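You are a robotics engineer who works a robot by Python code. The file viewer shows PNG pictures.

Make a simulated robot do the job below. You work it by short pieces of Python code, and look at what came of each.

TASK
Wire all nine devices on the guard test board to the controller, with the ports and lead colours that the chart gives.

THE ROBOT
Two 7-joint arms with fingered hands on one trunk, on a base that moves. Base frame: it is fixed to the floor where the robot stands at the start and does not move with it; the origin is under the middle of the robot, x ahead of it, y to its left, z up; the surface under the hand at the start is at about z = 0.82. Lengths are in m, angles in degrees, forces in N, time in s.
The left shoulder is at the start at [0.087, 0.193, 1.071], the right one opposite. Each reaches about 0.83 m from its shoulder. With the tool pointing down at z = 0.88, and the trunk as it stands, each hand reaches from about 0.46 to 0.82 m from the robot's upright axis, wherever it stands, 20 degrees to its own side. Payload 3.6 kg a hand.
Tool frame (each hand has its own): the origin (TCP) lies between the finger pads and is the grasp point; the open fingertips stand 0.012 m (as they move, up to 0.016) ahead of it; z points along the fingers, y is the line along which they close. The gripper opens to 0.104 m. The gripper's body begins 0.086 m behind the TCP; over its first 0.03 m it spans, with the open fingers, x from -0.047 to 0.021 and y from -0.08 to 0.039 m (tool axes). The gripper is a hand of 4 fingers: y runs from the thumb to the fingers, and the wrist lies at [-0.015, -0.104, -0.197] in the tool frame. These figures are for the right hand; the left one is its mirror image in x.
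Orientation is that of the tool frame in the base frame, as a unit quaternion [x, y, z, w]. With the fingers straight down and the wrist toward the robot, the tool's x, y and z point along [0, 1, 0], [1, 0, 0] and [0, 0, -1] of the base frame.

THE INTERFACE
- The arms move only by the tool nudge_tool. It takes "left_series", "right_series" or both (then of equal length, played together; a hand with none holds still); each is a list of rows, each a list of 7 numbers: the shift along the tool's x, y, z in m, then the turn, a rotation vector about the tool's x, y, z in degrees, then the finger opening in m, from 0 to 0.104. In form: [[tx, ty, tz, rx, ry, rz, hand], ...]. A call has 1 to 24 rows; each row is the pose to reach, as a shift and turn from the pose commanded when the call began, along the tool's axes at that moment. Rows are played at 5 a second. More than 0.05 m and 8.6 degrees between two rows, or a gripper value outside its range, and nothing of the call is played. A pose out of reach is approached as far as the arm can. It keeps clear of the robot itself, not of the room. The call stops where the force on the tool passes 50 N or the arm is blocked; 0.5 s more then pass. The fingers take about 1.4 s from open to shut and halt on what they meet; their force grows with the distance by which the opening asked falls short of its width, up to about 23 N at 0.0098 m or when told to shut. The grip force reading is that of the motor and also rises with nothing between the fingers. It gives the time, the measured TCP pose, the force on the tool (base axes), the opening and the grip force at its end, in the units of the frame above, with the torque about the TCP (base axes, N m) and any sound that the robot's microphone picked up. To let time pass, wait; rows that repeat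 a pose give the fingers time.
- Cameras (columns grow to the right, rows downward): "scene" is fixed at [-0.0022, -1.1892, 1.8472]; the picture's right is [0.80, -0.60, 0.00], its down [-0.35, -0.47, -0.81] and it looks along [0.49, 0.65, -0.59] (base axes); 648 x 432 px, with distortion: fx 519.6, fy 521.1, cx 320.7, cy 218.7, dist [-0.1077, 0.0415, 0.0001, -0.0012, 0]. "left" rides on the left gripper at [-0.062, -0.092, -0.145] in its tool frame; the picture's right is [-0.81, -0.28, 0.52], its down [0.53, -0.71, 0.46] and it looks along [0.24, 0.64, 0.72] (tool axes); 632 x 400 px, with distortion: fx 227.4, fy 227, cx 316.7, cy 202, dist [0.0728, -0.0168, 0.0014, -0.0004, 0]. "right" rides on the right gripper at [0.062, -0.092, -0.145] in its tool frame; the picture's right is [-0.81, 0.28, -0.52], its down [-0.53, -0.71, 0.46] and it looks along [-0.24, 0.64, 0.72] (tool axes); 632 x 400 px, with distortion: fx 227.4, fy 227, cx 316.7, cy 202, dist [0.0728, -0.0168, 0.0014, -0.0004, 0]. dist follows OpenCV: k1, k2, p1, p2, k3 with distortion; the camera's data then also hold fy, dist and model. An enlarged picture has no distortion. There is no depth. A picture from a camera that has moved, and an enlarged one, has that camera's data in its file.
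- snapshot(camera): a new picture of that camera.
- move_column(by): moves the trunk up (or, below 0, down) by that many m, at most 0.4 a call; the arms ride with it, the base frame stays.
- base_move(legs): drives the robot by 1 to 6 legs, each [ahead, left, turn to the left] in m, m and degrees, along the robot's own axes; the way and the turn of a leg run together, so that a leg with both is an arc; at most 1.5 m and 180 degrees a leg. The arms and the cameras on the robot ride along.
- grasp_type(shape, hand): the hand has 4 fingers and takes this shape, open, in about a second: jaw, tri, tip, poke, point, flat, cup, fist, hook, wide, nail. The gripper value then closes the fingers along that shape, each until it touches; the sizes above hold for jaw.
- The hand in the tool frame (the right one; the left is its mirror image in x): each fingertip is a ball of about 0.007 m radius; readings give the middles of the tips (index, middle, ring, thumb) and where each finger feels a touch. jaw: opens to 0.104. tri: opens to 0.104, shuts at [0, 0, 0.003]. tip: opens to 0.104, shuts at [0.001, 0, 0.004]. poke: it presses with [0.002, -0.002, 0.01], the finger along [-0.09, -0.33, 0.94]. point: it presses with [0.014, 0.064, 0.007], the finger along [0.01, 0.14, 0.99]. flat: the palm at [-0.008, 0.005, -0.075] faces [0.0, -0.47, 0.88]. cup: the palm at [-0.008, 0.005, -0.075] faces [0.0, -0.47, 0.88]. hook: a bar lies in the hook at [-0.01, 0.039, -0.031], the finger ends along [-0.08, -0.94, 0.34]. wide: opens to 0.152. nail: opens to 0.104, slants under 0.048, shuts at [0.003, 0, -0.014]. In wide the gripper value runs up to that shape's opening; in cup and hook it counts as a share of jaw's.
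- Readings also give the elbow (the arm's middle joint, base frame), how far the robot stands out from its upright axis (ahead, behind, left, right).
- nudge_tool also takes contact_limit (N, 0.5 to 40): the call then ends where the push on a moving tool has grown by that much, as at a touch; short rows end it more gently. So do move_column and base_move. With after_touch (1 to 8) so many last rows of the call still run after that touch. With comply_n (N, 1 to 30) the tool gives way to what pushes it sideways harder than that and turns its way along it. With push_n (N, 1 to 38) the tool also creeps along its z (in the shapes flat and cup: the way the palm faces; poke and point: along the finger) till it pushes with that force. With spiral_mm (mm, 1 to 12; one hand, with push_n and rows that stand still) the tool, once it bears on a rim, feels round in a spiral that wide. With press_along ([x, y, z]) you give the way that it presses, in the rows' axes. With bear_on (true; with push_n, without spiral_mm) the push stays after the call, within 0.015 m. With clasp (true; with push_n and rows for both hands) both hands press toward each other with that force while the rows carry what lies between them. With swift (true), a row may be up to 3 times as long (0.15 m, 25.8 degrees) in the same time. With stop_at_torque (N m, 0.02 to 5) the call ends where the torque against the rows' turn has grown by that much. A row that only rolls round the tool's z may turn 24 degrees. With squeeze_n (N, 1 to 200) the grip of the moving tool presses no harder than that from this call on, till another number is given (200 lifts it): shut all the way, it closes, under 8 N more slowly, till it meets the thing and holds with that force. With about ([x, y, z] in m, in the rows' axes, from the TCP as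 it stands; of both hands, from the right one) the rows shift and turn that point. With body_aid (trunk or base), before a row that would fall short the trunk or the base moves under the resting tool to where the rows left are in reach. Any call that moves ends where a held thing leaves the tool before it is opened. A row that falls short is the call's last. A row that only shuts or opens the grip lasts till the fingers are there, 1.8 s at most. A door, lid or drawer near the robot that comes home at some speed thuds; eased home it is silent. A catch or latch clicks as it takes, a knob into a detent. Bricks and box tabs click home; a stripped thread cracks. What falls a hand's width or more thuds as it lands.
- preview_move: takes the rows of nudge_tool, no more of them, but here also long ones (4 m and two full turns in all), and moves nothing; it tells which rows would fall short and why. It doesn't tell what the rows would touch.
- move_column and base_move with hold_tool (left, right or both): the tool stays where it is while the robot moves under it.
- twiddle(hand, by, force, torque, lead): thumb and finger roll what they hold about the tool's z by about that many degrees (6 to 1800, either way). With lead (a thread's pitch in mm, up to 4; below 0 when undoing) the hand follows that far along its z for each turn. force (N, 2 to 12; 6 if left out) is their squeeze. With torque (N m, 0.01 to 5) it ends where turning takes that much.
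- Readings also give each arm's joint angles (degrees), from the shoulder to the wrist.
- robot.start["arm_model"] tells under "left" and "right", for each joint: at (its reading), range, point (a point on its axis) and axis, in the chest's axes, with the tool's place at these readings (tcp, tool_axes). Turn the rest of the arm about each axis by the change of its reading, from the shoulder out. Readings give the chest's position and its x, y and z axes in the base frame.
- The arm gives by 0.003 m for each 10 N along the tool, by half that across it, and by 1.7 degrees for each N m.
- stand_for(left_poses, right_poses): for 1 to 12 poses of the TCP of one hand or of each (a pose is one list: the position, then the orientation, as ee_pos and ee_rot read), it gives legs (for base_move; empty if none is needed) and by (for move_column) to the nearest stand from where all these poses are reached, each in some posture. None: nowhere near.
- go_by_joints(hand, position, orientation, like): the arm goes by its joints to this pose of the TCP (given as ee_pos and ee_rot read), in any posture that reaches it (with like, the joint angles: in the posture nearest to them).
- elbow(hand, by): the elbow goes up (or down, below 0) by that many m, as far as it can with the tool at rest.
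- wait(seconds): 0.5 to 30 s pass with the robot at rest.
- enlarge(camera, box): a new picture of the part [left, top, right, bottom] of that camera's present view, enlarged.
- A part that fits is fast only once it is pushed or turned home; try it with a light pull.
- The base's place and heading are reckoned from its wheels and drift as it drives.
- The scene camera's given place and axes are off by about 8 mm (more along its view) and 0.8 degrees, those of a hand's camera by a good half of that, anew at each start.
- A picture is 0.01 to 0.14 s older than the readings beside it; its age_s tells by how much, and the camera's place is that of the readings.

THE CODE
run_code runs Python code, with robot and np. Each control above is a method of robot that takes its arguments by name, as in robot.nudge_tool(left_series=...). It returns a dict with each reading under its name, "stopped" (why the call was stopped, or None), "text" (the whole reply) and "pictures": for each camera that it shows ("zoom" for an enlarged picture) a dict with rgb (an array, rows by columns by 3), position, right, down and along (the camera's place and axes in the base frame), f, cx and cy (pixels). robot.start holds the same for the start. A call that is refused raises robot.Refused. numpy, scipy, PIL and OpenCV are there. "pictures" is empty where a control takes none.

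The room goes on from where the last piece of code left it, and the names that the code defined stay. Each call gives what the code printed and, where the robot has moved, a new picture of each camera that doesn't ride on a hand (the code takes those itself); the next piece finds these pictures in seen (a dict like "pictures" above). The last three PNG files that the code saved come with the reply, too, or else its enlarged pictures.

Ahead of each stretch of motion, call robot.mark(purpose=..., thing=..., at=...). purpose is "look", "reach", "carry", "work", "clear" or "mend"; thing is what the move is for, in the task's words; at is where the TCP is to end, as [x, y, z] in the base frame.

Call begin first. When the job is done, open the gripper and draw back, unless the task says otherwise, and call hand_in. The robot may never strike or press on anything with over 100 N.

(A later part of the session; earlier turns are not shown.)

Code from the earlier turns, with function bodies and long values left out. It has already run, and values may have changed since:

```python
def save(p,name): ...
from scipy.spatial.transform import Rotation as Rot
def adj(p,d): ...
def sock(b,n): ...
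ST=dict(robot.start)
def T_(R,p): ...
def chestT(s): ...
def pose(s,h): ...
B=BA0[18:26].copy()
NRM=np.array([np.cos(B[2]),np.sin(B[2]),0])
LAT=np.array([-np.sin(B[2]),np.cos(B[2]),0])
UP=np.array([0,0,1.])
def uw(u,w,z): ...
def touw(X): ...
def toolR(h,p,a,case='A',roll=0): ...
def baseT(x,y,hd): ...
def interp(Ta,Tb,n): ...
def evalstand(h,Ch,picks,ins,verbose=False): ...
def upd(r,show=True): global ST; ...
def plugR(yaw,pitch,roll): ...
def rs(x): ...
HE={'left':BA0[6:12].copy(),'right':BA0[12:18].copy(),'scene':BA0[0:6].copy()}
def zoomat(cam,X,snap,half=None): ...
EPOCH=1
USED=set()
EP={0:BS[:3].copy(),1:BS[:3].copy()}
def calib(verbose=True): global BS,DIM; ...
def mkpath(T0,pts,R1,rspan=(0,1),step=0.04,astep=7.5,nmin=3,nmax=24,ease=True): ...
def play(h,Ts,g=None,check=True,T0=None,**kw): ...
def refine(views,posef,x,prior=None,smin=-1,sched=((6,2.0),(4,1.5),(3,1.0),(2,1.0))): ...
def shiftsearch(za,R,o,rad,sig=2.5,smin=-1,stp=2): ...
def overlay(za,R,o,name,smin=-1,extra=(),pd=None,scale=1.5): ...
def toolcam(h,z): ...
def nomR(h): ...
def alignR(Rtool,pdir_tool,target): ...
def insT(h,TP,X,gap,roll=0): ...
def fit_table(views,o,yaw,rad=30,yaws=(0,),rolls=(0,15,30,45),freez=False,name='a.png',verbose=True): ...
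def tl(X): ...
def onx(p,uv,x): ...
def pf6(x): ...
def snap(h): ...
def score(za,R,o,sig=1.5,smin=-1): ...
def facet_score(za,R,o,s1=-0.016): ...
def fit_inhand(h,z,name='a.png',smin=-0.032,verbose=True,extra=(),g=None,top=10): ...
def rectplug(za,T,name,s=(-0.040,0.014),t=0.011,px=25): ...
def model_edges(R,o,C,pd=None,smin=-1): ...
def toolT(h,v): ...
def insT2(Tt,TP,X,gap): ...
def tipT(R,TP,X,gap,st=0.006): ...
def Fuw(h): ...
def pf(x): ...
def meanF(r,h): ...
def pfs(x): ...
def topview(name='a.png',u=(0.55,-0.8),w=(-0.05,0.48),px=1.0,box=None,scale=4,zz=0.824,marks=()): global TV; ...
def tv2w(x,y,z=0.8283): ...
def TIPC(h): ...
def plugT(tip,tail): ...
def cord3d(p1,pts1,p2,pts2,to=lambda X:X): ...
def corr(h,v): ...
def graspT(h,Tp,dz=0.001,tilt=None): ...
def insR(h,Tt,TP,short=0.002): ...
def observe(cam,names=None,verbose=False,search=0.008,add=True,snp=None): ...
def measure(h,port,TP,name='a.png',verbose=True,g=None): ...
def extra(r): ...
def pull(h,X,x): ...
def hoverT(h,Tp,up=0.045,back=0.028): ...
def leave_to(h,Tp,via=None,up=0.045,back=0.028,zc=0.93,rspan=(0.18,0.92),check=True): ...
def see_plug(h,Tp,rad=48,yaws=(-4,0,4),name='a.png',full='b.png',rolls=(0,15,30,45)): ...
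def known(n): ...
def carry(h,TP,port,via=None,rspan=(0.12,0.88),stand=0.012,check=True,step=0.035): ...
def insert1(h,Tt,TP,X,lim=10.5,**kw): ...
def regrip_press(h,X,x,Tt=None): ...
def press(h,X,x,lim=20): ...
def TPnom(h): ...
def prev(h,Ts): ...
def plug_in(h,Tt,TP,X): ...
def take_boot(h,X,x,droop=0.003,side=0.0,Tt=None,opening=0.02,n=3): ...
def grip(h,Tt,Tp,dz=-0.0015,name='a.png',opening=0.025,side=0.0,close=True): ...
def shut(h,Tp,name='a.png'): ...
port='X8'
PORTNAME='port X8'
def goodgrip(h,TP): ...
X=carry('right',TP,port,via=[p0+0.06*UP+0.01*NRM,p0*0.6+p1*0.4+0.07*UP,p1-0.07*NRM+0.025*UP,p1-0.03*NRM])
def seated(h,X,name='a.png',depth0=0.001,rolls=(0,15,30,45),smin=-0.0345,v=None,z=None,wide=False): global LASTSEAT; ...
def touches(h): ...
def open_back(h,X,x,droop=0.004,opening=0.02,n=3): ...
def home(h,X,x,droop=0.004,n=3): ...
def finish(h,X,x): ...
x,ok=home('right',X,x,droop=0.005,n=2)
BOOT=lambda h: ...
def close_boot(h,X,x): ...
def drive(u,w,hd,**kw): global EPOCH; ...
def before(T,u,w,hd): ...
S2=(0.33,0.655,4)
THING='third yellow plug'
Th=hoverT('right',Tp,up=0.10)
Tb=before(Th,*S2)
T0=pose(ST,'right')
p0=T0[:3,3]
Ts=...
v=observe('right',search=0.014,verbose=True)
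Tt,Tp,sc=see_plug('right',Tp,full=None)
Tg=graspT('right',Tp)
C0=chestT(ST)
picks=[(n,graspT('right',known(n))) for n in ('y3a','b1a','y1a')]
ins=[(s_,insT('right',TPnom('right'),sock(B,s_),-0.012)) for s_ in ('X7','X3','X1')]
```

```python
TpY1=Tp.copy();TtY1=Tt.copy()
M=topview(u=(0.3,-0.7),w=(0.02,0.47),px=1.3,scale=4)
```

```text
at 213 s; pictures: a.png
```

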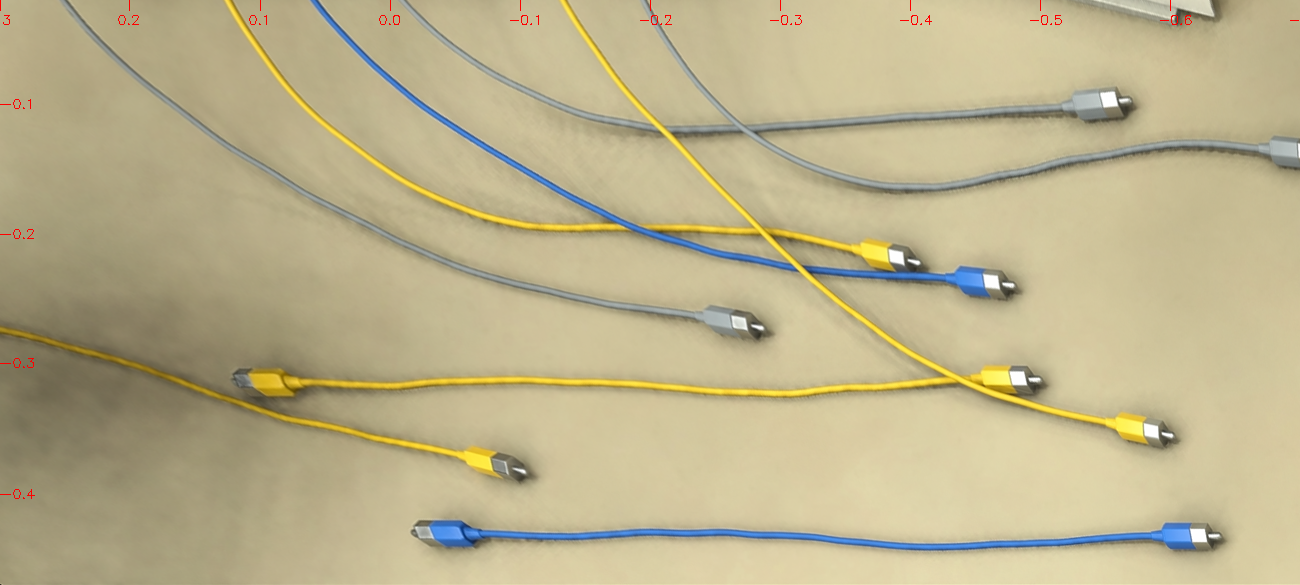

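```python
THING='third yellow plug';Tp=known('y3a');Th=hoverT('right',Tp);T0=pose(ST,'right')
robot.mark(purpose='reach',thing=THING,at=[float(v) for v in graspT('right',Tp)[:3,3]])
Ts=mkpath(T0,[Th[:3,3]*0.8+T0[:3,3]*0.2+[0,0,0.04],Th[:3,3]],Th[:3,:3],step=0.045)
r=play('right',Ts,0.024)
Tt,Tp,sc=see_plug('right',Tp)
Tg=graspT('right',Tp);prev('right',[Tg,T_(Tg[:3,:3],Tg[:3,3]+0.05*UP),insT('right',TPnom('right'),sock(B,'X7'),0.03),insT('right',TPnom('right'),sock(B,'X7'),-0.014)])
```

```text
t=215.8 stop=None uwz=[0.0546 0.3238 0.8608] F=[-0.3, -0.3, 1.0] gap=0.0245 gf=0.0 q=[89, 87, -110, 128, 22, -18, 86] elb=[-0.2   0.61  1.19]
  plug score 9.79 uwz [0.1055 0.3182 0.8293] ypr [100.2  -0.   30.2] moved [ 0.1  0.6 -0. ]
  sockets ['X1', 'X3', 'X7'] [ 1.04 -0.44  0.32  0.06  0.09  0.02]
  preview: every row is in reach
at 216 s; pictures: scene, b.png, a.png
```

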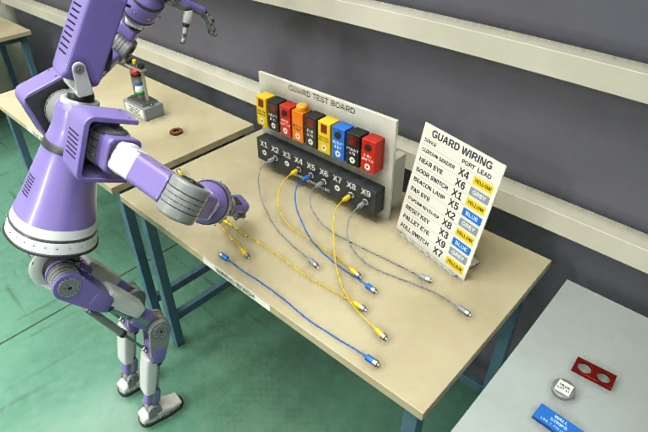

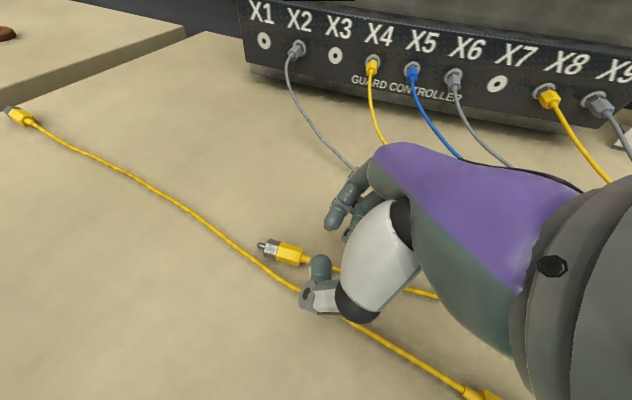

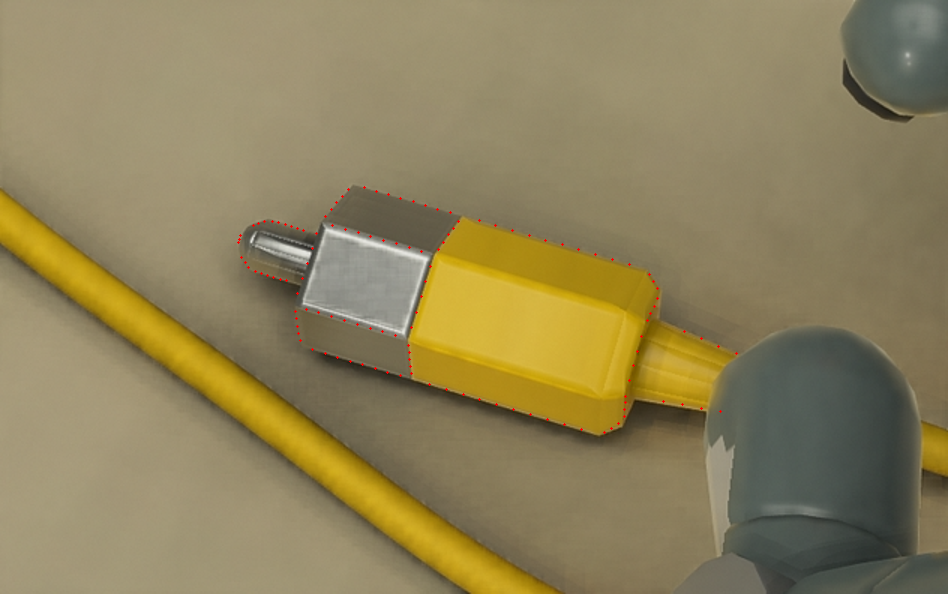

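```python
Tp_=Tp.copy();Tp_[:3,3]+=0.0015*graspT('right',Tp)[:3,1]
TP,sc=grip('right',Tt,Tp_,name='a.png',opening=0.023)
print(goodgrip('right',TP))
```

```text
t=217.3 stop=None uwz=[0.0815 0.3166 0.8154] F=[-0.3, -1.1, 5.7] gap=0.0245 gf=0.1 q=[78, 78, -104, 123, 2, -20, 104] elb=[-0.19  0.57  1.16]
t=218.8 stop=None uwz=[0.0818 0.317  0.8143] F=[-2.5, -0.7, 3.8] gap=0.0103 gf=12.0 q=[78, 78, -104, 123, 2, -20, 104] elb=[-0.19  0.58  1.16]
   > right_touch: [[0.0031, 0.0067, -0.013], -, -, [0.0032, -0.01, -0.0122]]
  F [-0.3  2.6  3.8]
  score 4.98 (8.92,3.93) front [25.6 -3.3 -1.8] ypr [ 1.3 -0.1 32.1] grip pt [  2.5  -2.7 -13.6]
  score 4.93 (8.81,3.87) front [25.9 -4.  -3. ] ypr [  1.2  -0.7 -29.7] grip pt [  2.9  -3.4 -15.1]
False
at 219 s; pictures: scene, a.png
```

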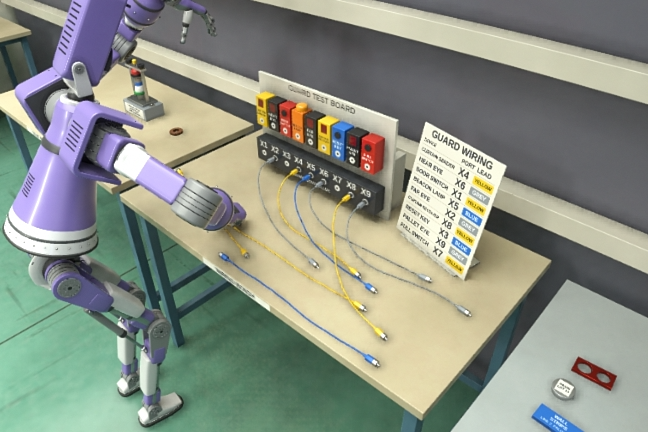

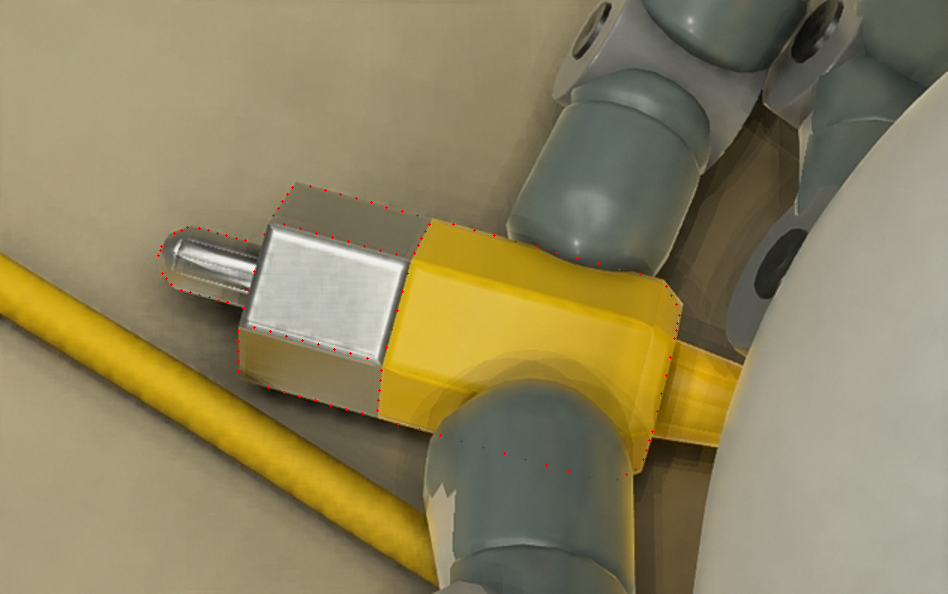

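```python
T0=pose(ST,'right');yv=T0[:3,1]*[1,1,0];p0=T0[:3,3]
robot.mark(purpose='mend',thing='high grip on the third yellow plug',at=[float(v) for v in p0+0.014*yv])
# commanded pose lies about 1.7 mm below the measured one
offs=[(0.0,0.004),(0.006,0.005),(0.013,0.004),(0.014,0.002),(0.0145,0.0015),(0.0155,0.0003)]
r=play('right',[T_(T0[:3,:3],p0+a_*yv+b_*UP) for a_,b_ in offs],[0,0,0,0,0.022,0.022],check=False)
Tp[:3,3]+=0.014*yv
TP,sc=shut('right',Tp);print(goodgrip('right',TP))
```

```text
t=221.1 stop=None uwz=[0.0832 0.3007 0.8156] F=[-0.5, 1.0, -0.5] gap=0.0221 gf=0.0 q=[80, 76, -105, 121, 7, -20, 101] elb=[-0.19  0.57  1.16]
t=222.8 stop=None uwz=[0.0835 0.3009 0.8153] F=[0.0, -1.6, 5.8] gap=0.0101 gf=12.1 q=[80, 76, -104, 121, 7, -20, 101] elb=[-0.19  0.57  1.16]
   > right_touch: [[0.0029, 0.0068, -0.0119], -, -, [0.0016, -0.0104, -0.0122]]
  F [-1.6  0.3  5.8]
  score 6.20 (8.83,2.63) front [25.8 -2.3 -1.8] ypr [-0.6 -0.3 30.4] grip pt [  2.7  -2.6 -13.7]
  score 4.04 (6.92,2.89) front [25.3 -3.3 -1.2] ypr [ 1.7 -2.5 37.3] grip pt [  2.7  -2.5 -13.9]
  score 2.91 (6.00,3.10) front [24.6 -2.6  0.3] ypr [ -0.5  -2.9 -19.3] grip pt [  2.   -2.8 -12.7]
False
at 223 s; pictures: scene, a.png
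```

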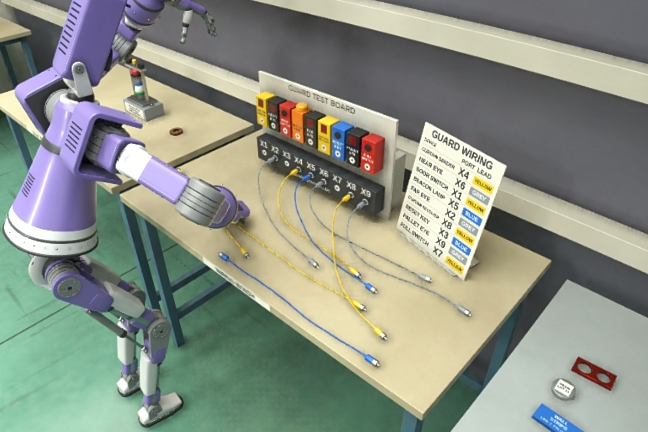

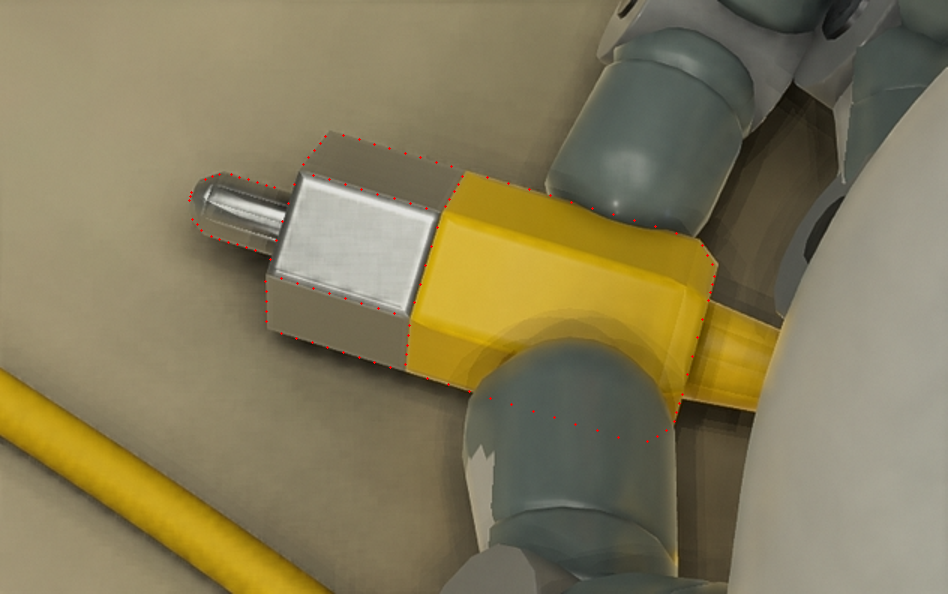

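```python
T0=pose(ST,'right');dn=[float(v) for v in T0[:3,:3].T@-UP]
r=play('right',[T0]*4,0.023,check=False,push_n=4.5,press_along=dn);print(Fuw('right'))
```

```text
t=224.9 stop=None uwz=[0.0834 0.3024 0.8139] F=[-1.8, -0.9, 4.0] gap=0.0214 gf=0.1 q=[80, 76, -105, 121, 7, -20, 101] elb=[-0.19  0.57  1.16]
   > right_touch: [[-0.0032, 0.0191, -0.0086], -, -, [-0.002, -0.0209, -0.0082]]
[-0.6  1.9  4. ]
at 225 s; pictures: scene
```

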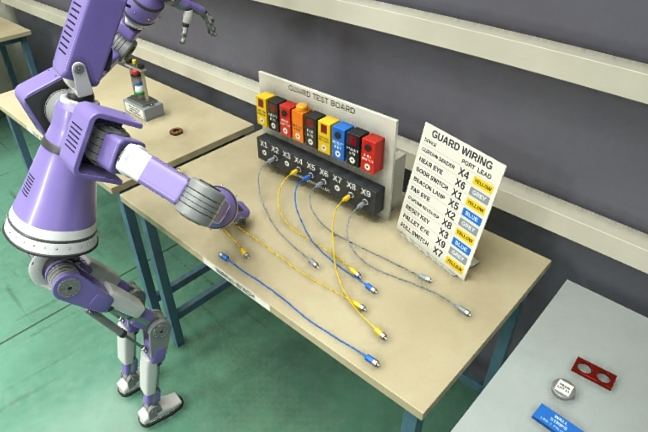

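```python
def nails_down(h):
    tc=touches(h);return sum(t is not None and t[2]>-0.0105 for t in (tc[0],tc[3]))
def grip(h,Tt,Tp,dz=-0.0022,name='a.png',opening=0.025,side=0.0,close=True):
    Tg=graspT(h,Tp,dz);g_=Tg[:3,3];sy=side*Tg[:3,1]
    Ts=mkpath(Tt,[g_+0.024*UP+sy,g_+sy],Tg[:3,:3],rspan=(0,0.6),step=0.018,nmin=5)+([Tg] if side else [])
    r=play(h,Ts,opening,T0=Tt)
    if not nails_down(h) and Fuw(h)[2]<4.5:
        T0=pose(ST,h);r=play(h,[T0]*2,opening,check=False,push_n=5,press_along=[float(v) for v in T0[:3,:3].T@-UP])
    if not nails_down(h): print('NAILS NOT ON TABLE');return None,0
    return shut(h,Tp,name) if close else None
TP,sc=shut('right',Tp,'b.png')
port='X7';PORTNAME='port X7'
if goodgrip('right',TP):
    p0=pose(ST,'right')[:3,3];p1=insT('right',TP,sock(B,port),0.012)[:3,3]
    X=carry('right',TP,port,via=[p0+0.06*UP+0.01*NRM,p0*0.6+p1*0.4+0.08*UP,p1-0.075*NRM+0.03*UP+0.01*LAT,p1-0.03*NRM+0.003*UP])
    Tt,TP=measure('right',port,TP,g=[0.003,-0.002,-0.016]);print(insR('right',Tt,TP)[1:])
```

```text
t=225.6 stop=None uwz=[0.0824 0.3025 0.8134] F=[-0.9, 0.0, 3.9] gap=0.0137 gf=9.2 q=[80, 76, -105, 121, 7, -20, 101] elb=[-0.19  0.57  1.16]
   > right_touch: [[0.0005, 0.0111, -0.0104], -, -, [0.001, -0.012, -0.011]]
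  F [0.2 0.9 3.9]
  score 6.24 (9.00,2.77) front [26.2 -1.9 -3.2] ypr [-1.7 -0.5 30.5] grip pt [  3.1  -2.7 -15.2]
  score 3.91 (7.00,3.09) front [25.6 -2.7 -2.3] ypr [ 0.2 -3.3 36.6] grip pt [  3.1  -2.6 -15.4]
  score 3.06 (6.67,3.62) front [24.8  2.4  3.5] ypr [ 3.1  2.9 29.7] grip pt [ 1.1  3.8 -7.1]
t=229.7 stop=None uwz=[-0.1205  0.0408  0.8848] F=[0.4, 0.3, 0.4] gap=0.0104 gf=5.5 q=[95, 45, -92, 72, 35, -71, 137] elb=[-0.1   0.41  1.14]
   > right_touch: [[0.0024, 0.0072, -0.013], -, -, [0.0034, -0.0084, -0.012]]
  score 5.06 (8.42,3.36) front [25.8 -2.8 -3.4] ypr [ 0.1  3.6 21.8] grip pt [  2.   -2.7 -13.7]
  score 4.55 (8.20,3.65) front [25.6 -2.  -2.3] ypr [ 0.6  4.  23.4] grip pt [  1.6  -1.8 -12.4]
 sockets ['X7', 'D6'] dv [-1.02 -0.29 -0.87  0.04 -0.04 -0.  ] cost 2.0
 tip-socket uwz mm [ 2.75 10.05  2.33] axis lat,up deg [2.2 4. ]
(np.float64(0.0), np.float64(0.02095828241817606))
at 230 s; pictures: scene, b.png, a.png
```

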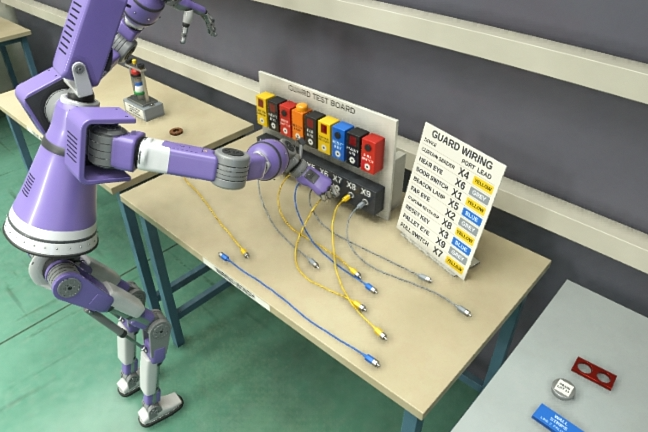

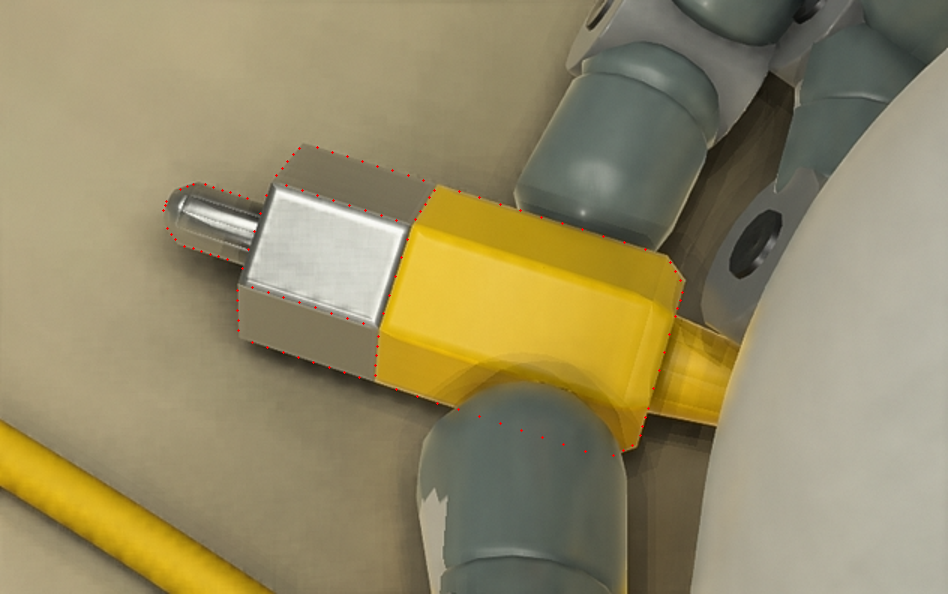

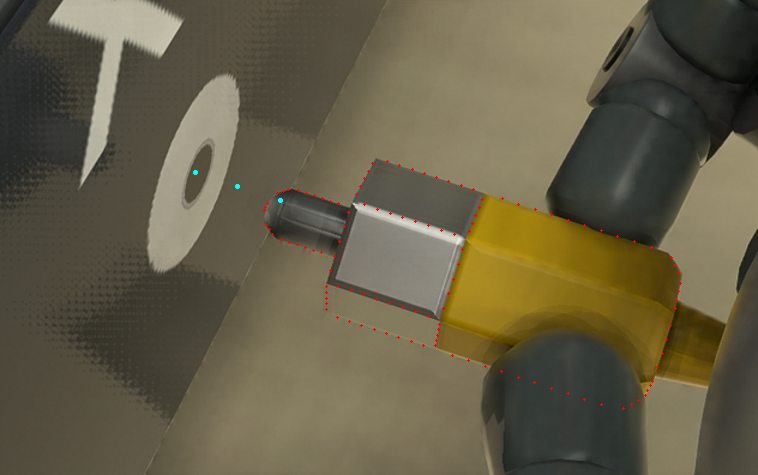

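```python
def plug_in2(h,Tt,TP,X):
    r=insert1(h,Tt,TP,X,lim=4.5)
    roll=np.degrees(Rot.from_matrix((Tt@TP)[:3,:3]).as_euler('ZYX')[2])
    x=seated(h,X,depth0=0.0055,rolls=(roll,roll-8),name='c.png')
    if x[0]>0.0068: print('NOT IN THE HOLE');return x,False
    T0=pose(ST,h);Ts=[T_(T0[:3,:3],T0[:3,3]+NRM*k) for k in (0.0015,0.0035,0.0055,0.007,0.008)]
    r=play(h,Ts,0.0,check=False,contact_limit=max(5,11-Fuw(h)[1]),squeeze_n=21);print('  F',Fuw(h))
    x=seated(h,X,depth0=0.0045,rolls=(np.degrees(x[3]),np.degrees(x[3])-8),name='c.png')
    if x[0]>0.0056 or np.abs(x[1:3]).max()>np.radians(7): print('NOT IN ENOUGH');return x,False
    return home(h,X,x)
x,ok=plug_in2('right',Tt,TP,X);print(ok)
```

```text
t=231.9 stop=stopped in row 9 (right hand): the force on the tool changed by as much as was asked; the commanded pose now lies on the row's line, as far along as the tool got uwz=[-0.1229  0.0268  0.8827] F=[-1.7, -1.3, -2.1] gap=0.0092 gf=11.3 q=[98, 39, -94, 63, 40, -72, 133] elb=[-0.08  0.39  1.15]
   > right_touch: [[0.0064, 0.0065, -0.0078], -, -, [0.0052, -0.0091, -0.0087]]
   > stopped in row 9 (right hand): the force on the tool changed by as much as was asked; the commanded pose now lies on the row's line, as far along as the tool got
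  lean 0.0 F [-1.   1.9 -2.1]
 seat: score 2.8 gap 6.24 mm, offs [0.1 0.1], yaw/pitch/roll [ 1.3  6.7 32.7] ['X7', 'D6']
t=233.6 stop=stopped in row 5 (right hand): the force on the tool changed by as much as was asked; the commanded pose now lies on the row's line, as far along as the tool got uwz=[-0.1226  0.0232  0.8828] F=[-5.0, -0.4, -1.4] gap=0.0081 gf=21.0 q=[98, 38, -94, 61, 40, -71, 132] elb=[-0.08  0.38  1.15]
   > right_touch: [[0.0011, 0.0062, -0.0087], -, -, [0.0016, -0.0093, -0.0097]]
   > stopped in row 5 (right hand): the force on the tool changed by as much as was asked; the commanded pose now lies on the row's line, as far along as the tool got
  F [ 0.5  5.  -1.4]
 seat: score 2.8 gap 5.04 mm, offs [0.1 0.1], yaw/pitch/roll [-0.1  5.5 32.9] ['X7', 'D6']
t=235.1 stop=None uwz=[-0.1216  0.0443  0.8786] F=[0.3, 0.8, 0.1] gap=0.0205 gf=0.0 q=[97, 43, -94, 70, 38, -73, 136] elb=[-0.1   0.4   1.15]
 seat: score 3.8 gap 5.00 mm, offs [ 0.1 -0.1], yaw/pitch/roll [ 0.2  5.6 33.4] ['X7']
  boot from tips uwz [-0.3 -0.3 -1.5]
t=236.6 stop=None uwz=[-0.121   0.0442  0.8771] F=[-1.7, -0.6, 0.1] gap=0.0028 gf=12.0 q=[96, 43, -94, 70, 38, -73, 136] elb=[-0.09  0.4   1.14]
   > right_touch: [[0.0056, 0.0012, -0.0143], -, -, [0.0023, -0.0049, -0.0157]]
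  F [-0.3  1.8  0.1]
 seat: score 3.3 gap 4.77 mm, offs [0.1 0. ], yaw/pitch/roll [ 0.6  8.6 34.5] ['X7']
  boot off axis -0.4 -7.1 boot in tool [  4.8  -1.6 -13.2]
t=238.9 stop=stopped in row 9 (right hand): the force on the tool changed by as much as was asked; the commanded pose now lies on the row's line, as far along as the tool got uwz=[-0.1252  0.0387  0.8795] F=[-5.9, 0.1, 0.9] gap=0.0028 gf=12.4 q=[96, 42, -93, 67, 38, -72, 135] elb=[-0.09  0.39  1.14]
   > right_touch: [[0.0047, 0.0013, -0.0151], -, -, [0.002, -0.0051, -0.0163]]
   > heard: snap
   > stopped in row 9 (right hand): the force on the tool changed by as much as was asked; the commanded pose now lies on the row's line, as far along as the tool got
  F [1.1 5.8 0.9] moved 5.6
 seat: score 1.4 gap -0.17 mm, offs [ 0. -0.], yaw/pitch/roll [ 4.3  6.1 29.2] ['X7']
t=239.9 stop=None uwz=[-0.1235  0.0408  0.8787] F=[5.4, -0.3, 1.1] gap=0.0 gf=22.6 q=[96, 42, -93, 69, 38, -73, 136] elb=[-0.09  0.4   1.14]
   > right_touch: [[0.0056, 0.0012, -0.0142], -, -, [0.0038, -0.0051, -0.0157]]
  pull [-1.2 -5.3  1.1]
 seat: score 1.3 gap 0.00 mm, offs [ 0. -0.], yaw/pitch/roll [ 1.   2.  29.8] ['X7']
True
at 240 s; pictures: scene, b.png, a.png, c.png
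```

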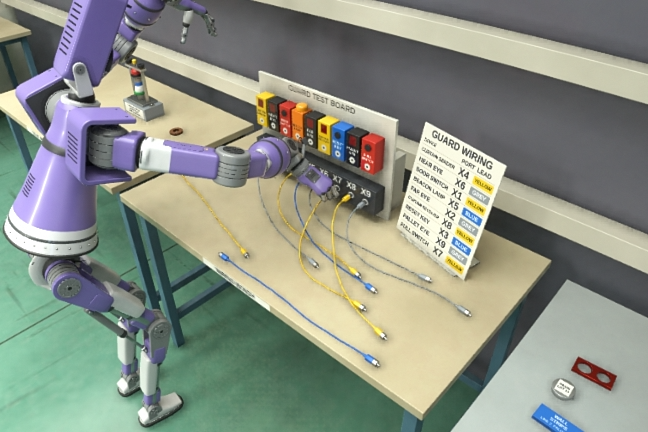

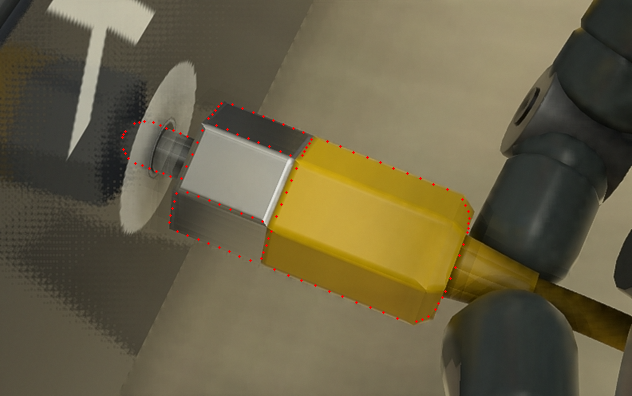

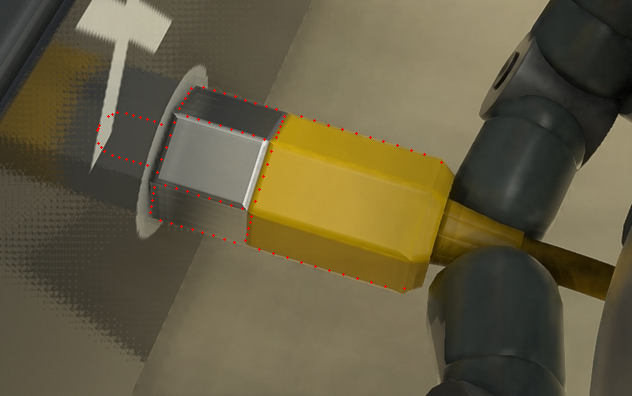

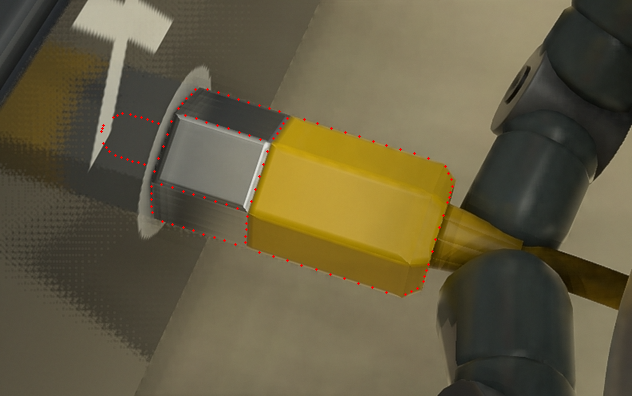

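```python
THING='fourth yellow plug';Tp=TpY1.copy()
p0=pose(ST,'right')[:3,3];p1=hoverT('right',Tp)[:3,3]
r=leave_to('right',Tp,via=[p0+0.05*UP-0.012*NRM,uw(-0.07,0.12,0.96),uw(0.25,0.22,0.945),p1+0.05*UP-0.03*LAT],rspan=(0.12,0.9))
Tt,Tp,sc=see_plug('right',Tp,full=None,name='c.png')
if sc>8:
    TP,sc=grip('right',Tt,Tp,name='b.png')
    port='X1';PORTNAME='port X1'
    if TP is not None and goodgrip('right',TP):
        X=carry('right',TP,port)
        Tt,TP=measure('right',port,TP,g=[0.003,-0.002,-0.016]);print(insR('right',Tt,TP)[1:])
        prev('right',[pose(ST,'right')@np.linalg.inv(Tt)@tipT(insR('right',Tt,TP)[0],TP,X,-0.012)])
```

```text
t=245.4 stop=None uwz=[0.4329 0.2495 0.8608] F=[-0.4, -0.1, 0.0] gap=0.0254 gf=0.2 q=[90, 7, -106, 110, 16, -82, 134] elb=[0.08 0.34 1.09]
  plug score 9.39 uwz [0.4811 0.2322 0.8293] ypr [85.6 -0.  27.6] moved [ 0.6  1.9 -0. ]
  sockets ['X1', 'X3'] [-0.94 -0.26 -0.41  0.11  0.03 -0.04]
t=247.1 stop=None uwz=[0.4581 0.2386 0.8136] F=[0.4, -0.7, 1.8] gap=0.0255 gf=0.1 q=[86, 2, -108, 97, 13, -75, 134] elb=[0.11 0.35 1.06]
   > right_touch: [[-0.0033, 0.023, -0.0082], [-0.0119, 0.0024, -0.0237], -, [-0.0023, -0.0227, -0.0067]]
t=247.8 stop=None uwz=[0.458  0.2387 0.8136] F=[1.7, -0.4, 3.0] gap=0.0156 gf=3.8 q=[85, 2, -108, 97, 13, -75, 134] elb=[0.11 0.35 1.06]
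   > right_touch: [[-0.001, 0.0127, -0.0094], [-0.0084, 0.0164, -0.0264], -, [0.0011, -0.0133, -0.0116]]
  F [-0.7 -1.6  3. ]
  score 6.99 (9.14,2.15) front [27.4 -2.4 -4.4] ypr [ 1.6  2.  30.4] grip pt [  3.9  -1.7 -15.4]
  score 6.90 (9.12,2.22) front [27.6 -2.8 -5.1] ypr [ 1.6  1.6 30. ] grip pt [  4.1  -2.1 -16.3]
  score 3.85 (6.87,3.03) front [26.5  1.   0.8] ypr [ 6.8  5.1 27.1] grip pt [ 2.5  4.1 -8.8]
at 248 s; pictures: scene, c.png, b.png
```

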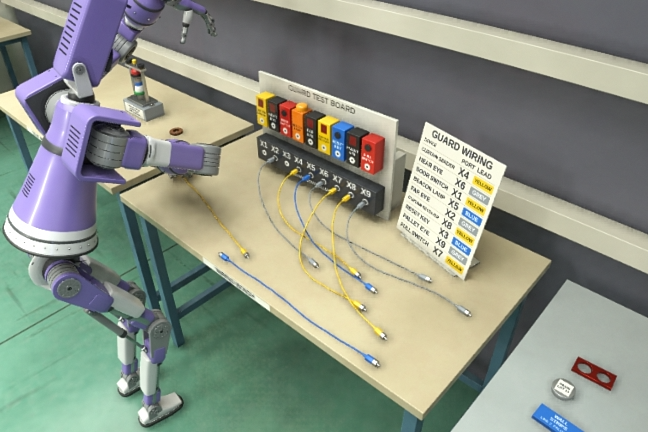

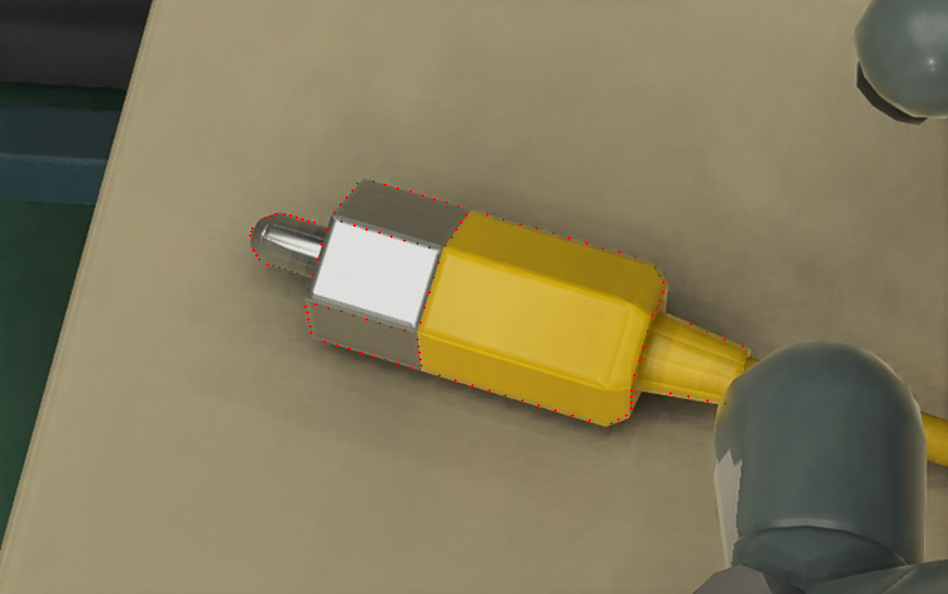

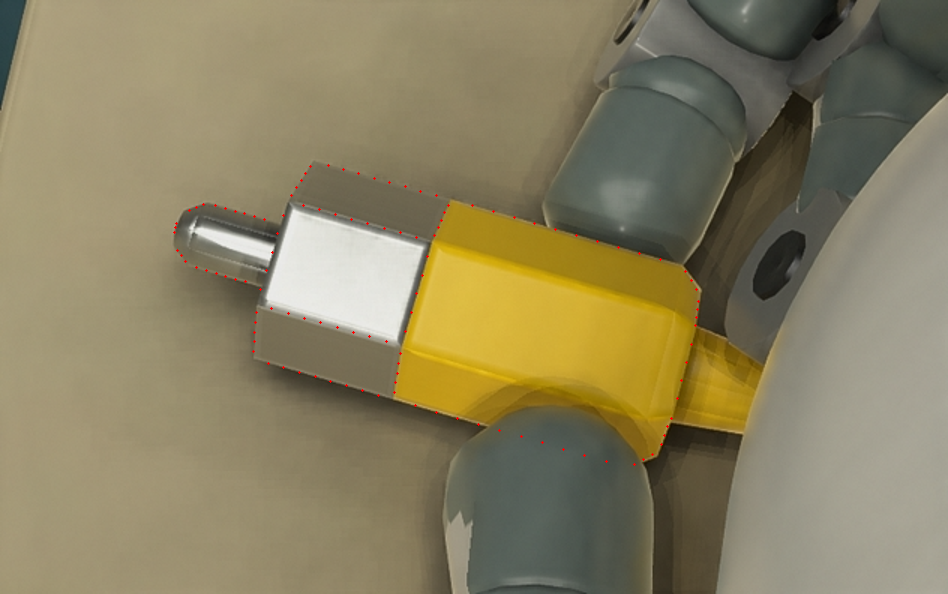

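```python
def shut(h,Tp,name='a.png',n=3):
    m=1 if h=='right' else -1
    T0=pose(ST,h);dn=[float(v) for v in T0[:3,:3].T@-UP]
    r=play(h,[T0]*n,0.0,check=False,squeeze_n=12,push_n=3,press_along=dn);print('  F',Fuw(h))
    s=snap(h);z=zoomat(h,Tp[:3,3]-0.016*Tp[:3,0],s)
    return fit_inhand(h,z,smin=-0.0345,g=[0.003*m,-0.002,-0.016],name=name)
TP,sc=shut('right',Tp,'b.png',n=2)
if goodgrip('right',TP):
    X=carry('right',TP,port)
    Tt,TP=measure('right',port,TP,g=[0.003,-0.002,-0.016]);print(insR('right',Tt,TP)[1:])
    prev('right',[pose(ST,'right')@np.linalg.inv(Tt)@tipT(insR('right',Tt,TP)[0],TP,X,-0.012)])
```

```text
t=248.7 stop=None uwz=[0.4582 0.239  0.8138] F=[-0.2, 0.1, 4.2] gap=0.0108 gf=10.1 q=[85, 2, -108, 97, 13, -75, 134] elb=[0.1  0.35 1.06]
   > right_touch: [[0.0044, 0.0066, -0.0147], -, -, [0.0009, -0.0111, -0.0123]]
  F [0.1 0.2 4.2]
  score 6.22 (9.02,2.79) front [27.1 -3.2 -3.8] ypr [ 1.6 -0.4 17.5] grip pt [  4.   -2.5 -15.8]
  score 5.89 (8.94,3.06) front [27.  -2.7 -3.1] ypr [ 2.2  0.2 20.6] grip pt [  3.8  -1.8 -14.8]
  score 1.77 (5.48,3.71) front [27.2 -1.4 -3.9] ypr [-0.9  1.  10.6] grip pt [  3.9  -1.8 -15.3]
t=252.4 stop=None uwz=[0.238  0.0424 0.8821] F=[-0.6, -0.3, 0.2] gap=0.0098 gf=5.3 q=[90, -3, -84, 56, 25, -102, 153] elb=[0.13 0.33 1.1 ]
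   > right_touch: [[0.0039, 0.0063, -0.0154], -, -, [0.0027, -0.0091, -0.0133]]
  score 5.08 (8.29,3.21) front [28.  -3.  -4.7] ypr [ 2.   2.3 14.8] grip pt [  4.4  -2.1 -15.6]
  score 4.52 (8.23,3.71) front [27.6 -1.8 -2.8] ypr [ 3.3  3.4 17.9] grip pt [  3.8  -0.3 -13.1]
 sockets ['X1', 'X3'] dv [-0.8   0.69 -0.63 -0.06 -0.    0.07] cost 2.0
 tip-socket uwz mm [ 1.04 11.37  2.7 ] axis lat,up deg [0.4 2.6]
(np.float64(0.0), np.float64(0.022713611294206352))
  preview: every row is in reach
at 252 s; pictures: scene, b.png, a.png
```

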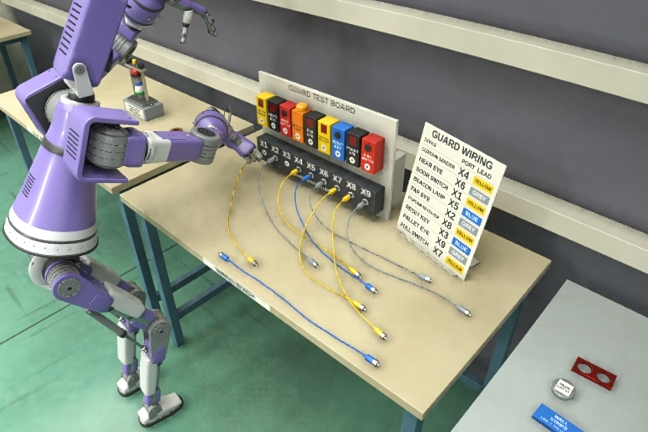

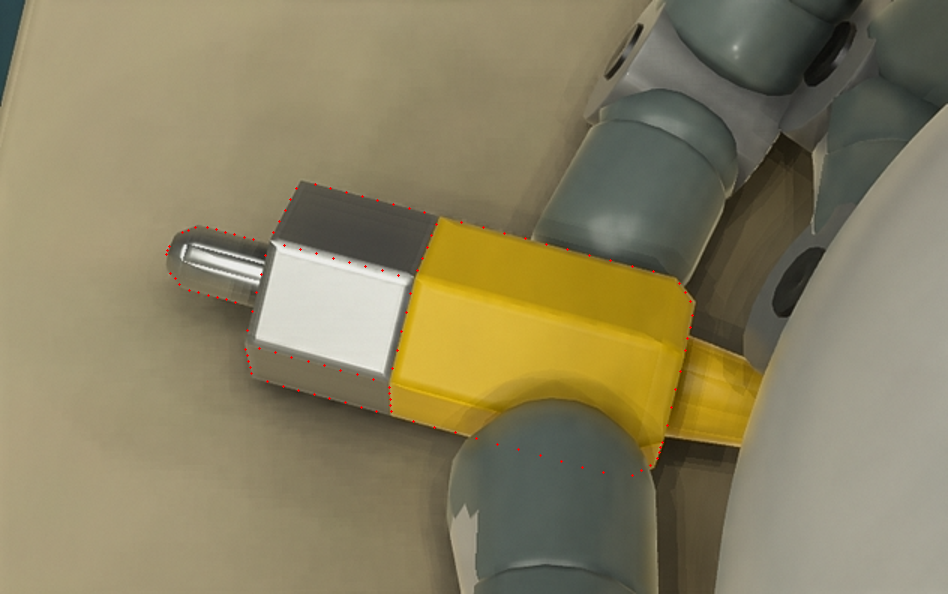

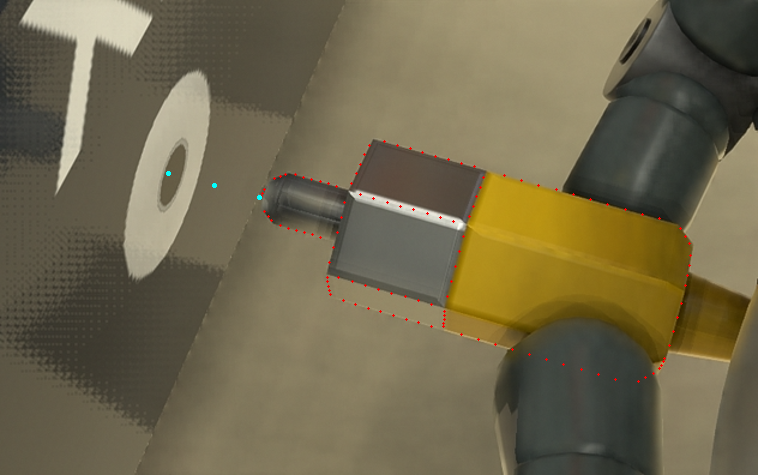

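```python
x,ok=plug_in('right',Tt,TP,X);print(ok)
```

```text
t=255.0 stop=stopped in row 10 (right hand): the force on the tool changed by as much as was asked; the commanded pose now lies on the row's line, as far along as the tool got uwz=[0.2367 0.0269 0.8785] F=[-6.6, -2.2, -1.0] gap=0.0086 gf=21.1 q=[91, -8, -82, 44, 26, -97, 148] elb=[0.16 0.33 1.11]
   > right_touch: [[0.0044, 0.007, -0.0144], -, -, [0.0028, -0.0078, -0.014]]
   > stopped in row 10 (right hand): the force on the tool changed by as much as was asked; the commanded pose now lies on the row's line, as far along as the tool got
  lean 0.0 F [-1.   6.9 -1. ]
 seat: score 4.3 gap 4.37 mm, offs [-0.  0.], yaw/pitch/roll [2.5 3.1 9.8] ['X1', 'X3']
t=256.5 stop=None uwz=[0.2392 0.0443 0.8784] F=[1.1, 0.1, -0.1] gap=0.0206 gf=0.1 q=[89, -2, -82, 57, 25, -101, 150] elb=[0.13 0.33 1.1 ]
 seat: score 3.2 gap 4.69 mm, offs [0.2 0.1], yaw/pitch/roll [-0.3  0.8  9.1] ['X1', 'X3']
  boot from tips uwz [-0.4 -1.4  1.7]
t=258.0 stop=None uwz=[0.2383 0.0435 0.88  ] F=[-0.9, -0.9, -0.2] gap=0.0029 gf=12.4 q=[89, -2, -82, 56, 26, -101, 149] elb=[0.13 0.33 1.1 ]
   > right_touch: [[0.0049, 0.0009, -0.0126], -, -, [0.0026, -0.0048, -0.0155]]
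  F [-0.7  1.  -0.2]
 seat: score 3.0 gap 4.73 mm, offs [ 0.1 -0. ], yaw/pitch/roll [-2.8  0.4  8.9] ['X1', 'X3']
  boot off axis 2.5 -0.4 boot in tool [  5.1  -3.8 -15.6]
t=260.0 stop=stopped in row 8 (right hand): the force on the tool changed by as much as was asked; the commanded pose now lies on the row's line, as far along as the tool got uwz=[0.2373 0.0379 0.8805] F=[-6.1, -1.1, 0.4] gap=0.0014 gf=12.6 q=[90, -3, -82, 54, 25, -100, 148] elb=[0.13 0.33 1.1 ]
   > right_touch: [[0.0034, 0.0008, -0.0127], -, -, [0.0018, -0.0053, -0.0151]]
   > heard: snap
   > stopped in row 8 (right hand): the force on the tool changed by as much as was asked; the commanded pose now lies on the row's line, as far along as the tool got
  F [-0.   6.2  0.4] moved 5.6
 seat: score 1.9 gap 1.35 mm, offs [ 0.  -0.1], yaw/pitch/roll [-3.3 -4.3  8.2] ['X1', 'X3']
t=260.8 stop=None uwz=[0.2351 0.041  0.8807] F=[7.9, 0.7, 0.2] gap=0.0001 gf=22.9 q=[91, -2, -85, 56, 29, -100, 151] elb=[0.13 0.33 1.1 ]
   > right_touch: [[0.004, 0.001, -0.0129], -, -, [0.0032, -0.0052, -0.0142]]
  pull [-0.7 -7.9  0.2]
 seat: score 2.3 gap 0.58 mm, offs [0. 0.], yaw/pitch/roll [-0.1 -0.  10.3] ['X1', 'X3']
True
at 261 s; pictures: scene, b.png, a.png, c.png
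```

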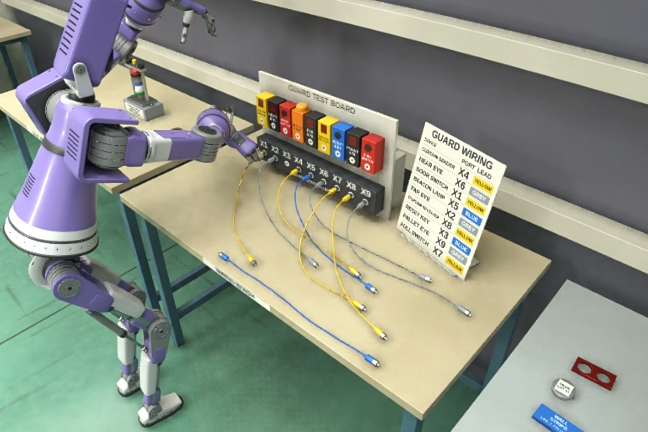

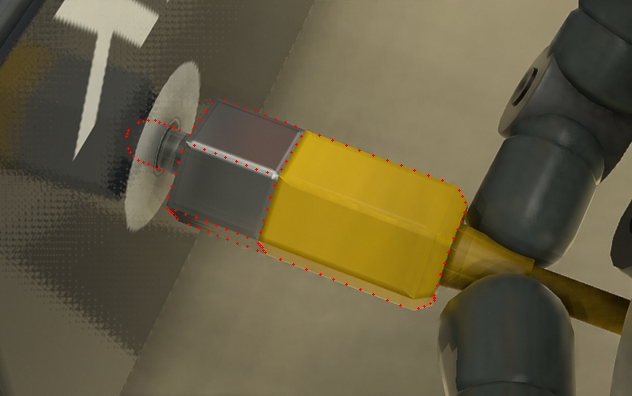

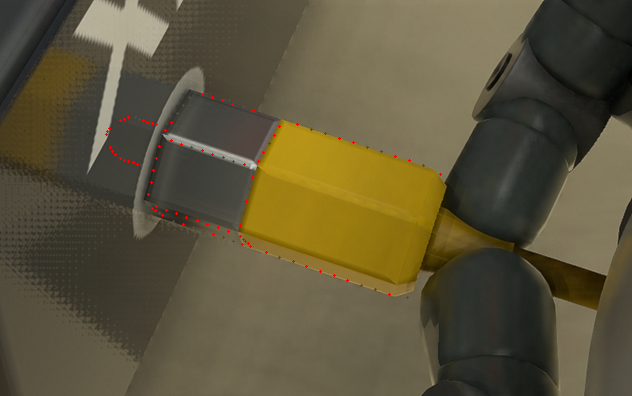

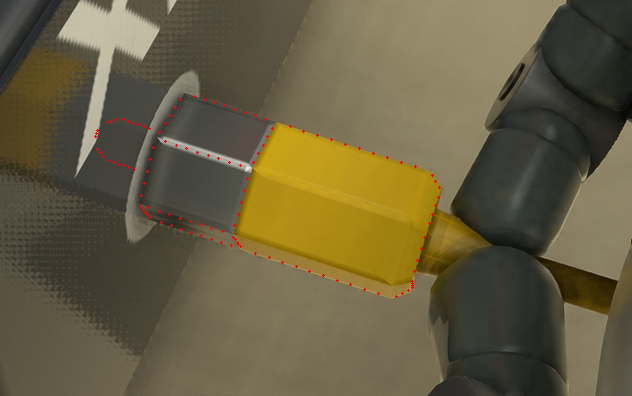

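```python
Tp=known('b1a');Tg=graspT('right',Tp);T0=pose(ST,'right');up=T_(T0[:3,:3],T0[:3,3]+0.05*UP-0.04*NRM)
hv_=T_(Tg[:3,:3],Tg[:3,3]+0.06*UP);Ti=insT('right',TPnom('right'),sock(B,'X3'),-0.013)
prev('right',[up,hv_,Tg,T_(Tg[:3,:3],Tg[:3,3]+0.12*UP),T_(Ti[:3,:3],Ti[:3,3]-0.08*NRM+0.03*UP),Ti])
```

```text
preview: every row is in reach
at 261 s; pictures: scene
```

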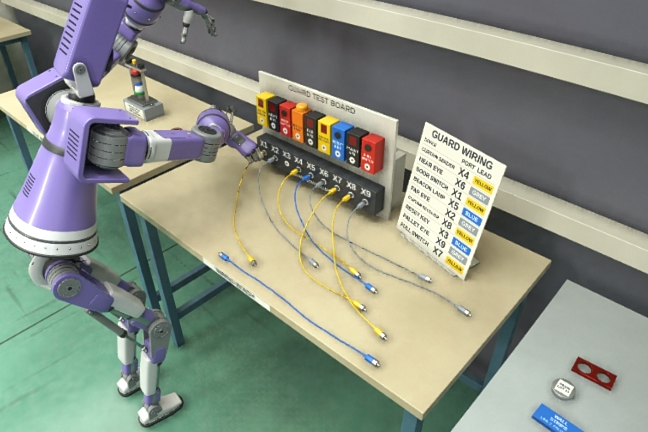

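```python
THING='second blue plug'
r=leave_to('right',Tp,zc=0.94)
Tt,Tp,sc=see_plug('right',Tp)
Tg=graspT('right',Tp);prev('right',[Tg,T_(Tg[:3,:3],Tg[:3,3]+0.12*UP),T_(Ti[:3,:3],Ti[:3,3]-0.08*NRM+0.03*UP),Ti])
```

```text
Traceback (most recent call last):
  File "code103", line 3, in <module>
    r=leave_to('right',Tp,zc=0.94)
  File "code69", line 17, in leave_to
    return play(h,Ts,[0.02]+[0.026]*(len(Ts)-1),check=check)
  File "code24", line 25, in play
    if 'every row is in reach' not in pr['text']: raise RuntimeError(pr['text'])
                                                  ^^^^^^^^^^^^^^^^^^^^^^^^^^^^^^
RuntimeError: right hand would fall short: row 11, 12, 13, 14 (row 11: joint 4 at its end (1 is at the shoulder); short by 0.01 m and 2.0 degrees; another posture of the arm reaches the last pose; with body_aid the robot looks for a place from which the rows are in reach)
right fingertips at the last pose, as now bent (base frame): [[0.48, -0.1, 0.873], [0.478, -0.132, 0.908], [0.479, -0.15, 0.906], [0.465, -0.104, 0.873]]
at 261 s; pictures: scene
```

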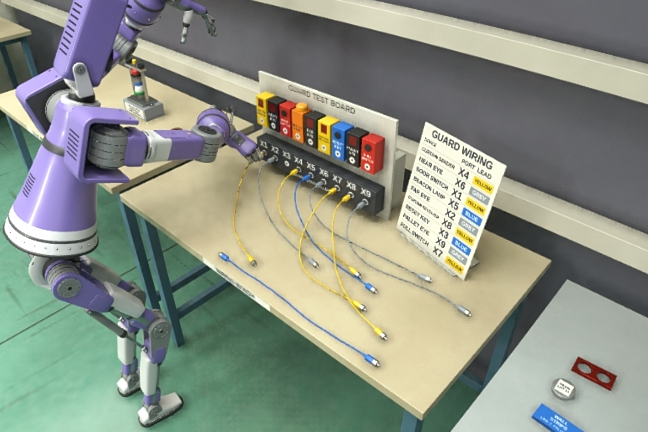

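```python
p0=pose(ST,'right')[:3,3];p1=hoverT('right',Tp)[:3,3]
r=leave_to('right',Tp,via=[p0+0.045*UP-0.012*NRM,uw(0.15,0.12,0.94),uw(-0.06,0.25,0.925),p1+0.04*UP+0.03*NRM],rspan=(0.15,0.95))
Tt,Tp,sc=see_plug('right',Tp)
Tg=graspT('right',Tp);prev('right',[Tg,T_(Tg[:3,:3],Tg[:3,3]+0.12*UP),T_(Ti[:3,:3],Ti[:3,3]-0.08*NRM+0.03*UP),Ti])
```

```text
t=267.2 stop=None uwz=[-0.0795  0.4413  0.8599] F=[1.0, -0.5, 0.0] gap=0.0258 gf=0.0 q=[105, 116, -126, 118, 135, -22, -44] elb=[-0.16  0.76  1.22]
  plug score 9.76 uwz [-0.0321  0.4345  0.8293] ypr [99.9 -0.  30.1] moved [-0.4  0.2 -0. ]
  sockets ['X3'] [ 0.21  0.06  0.08 -0.04  0.08  0.05]
  preview: every row is in reach
at 267 s; pictures: scene, b.png, a.png
```

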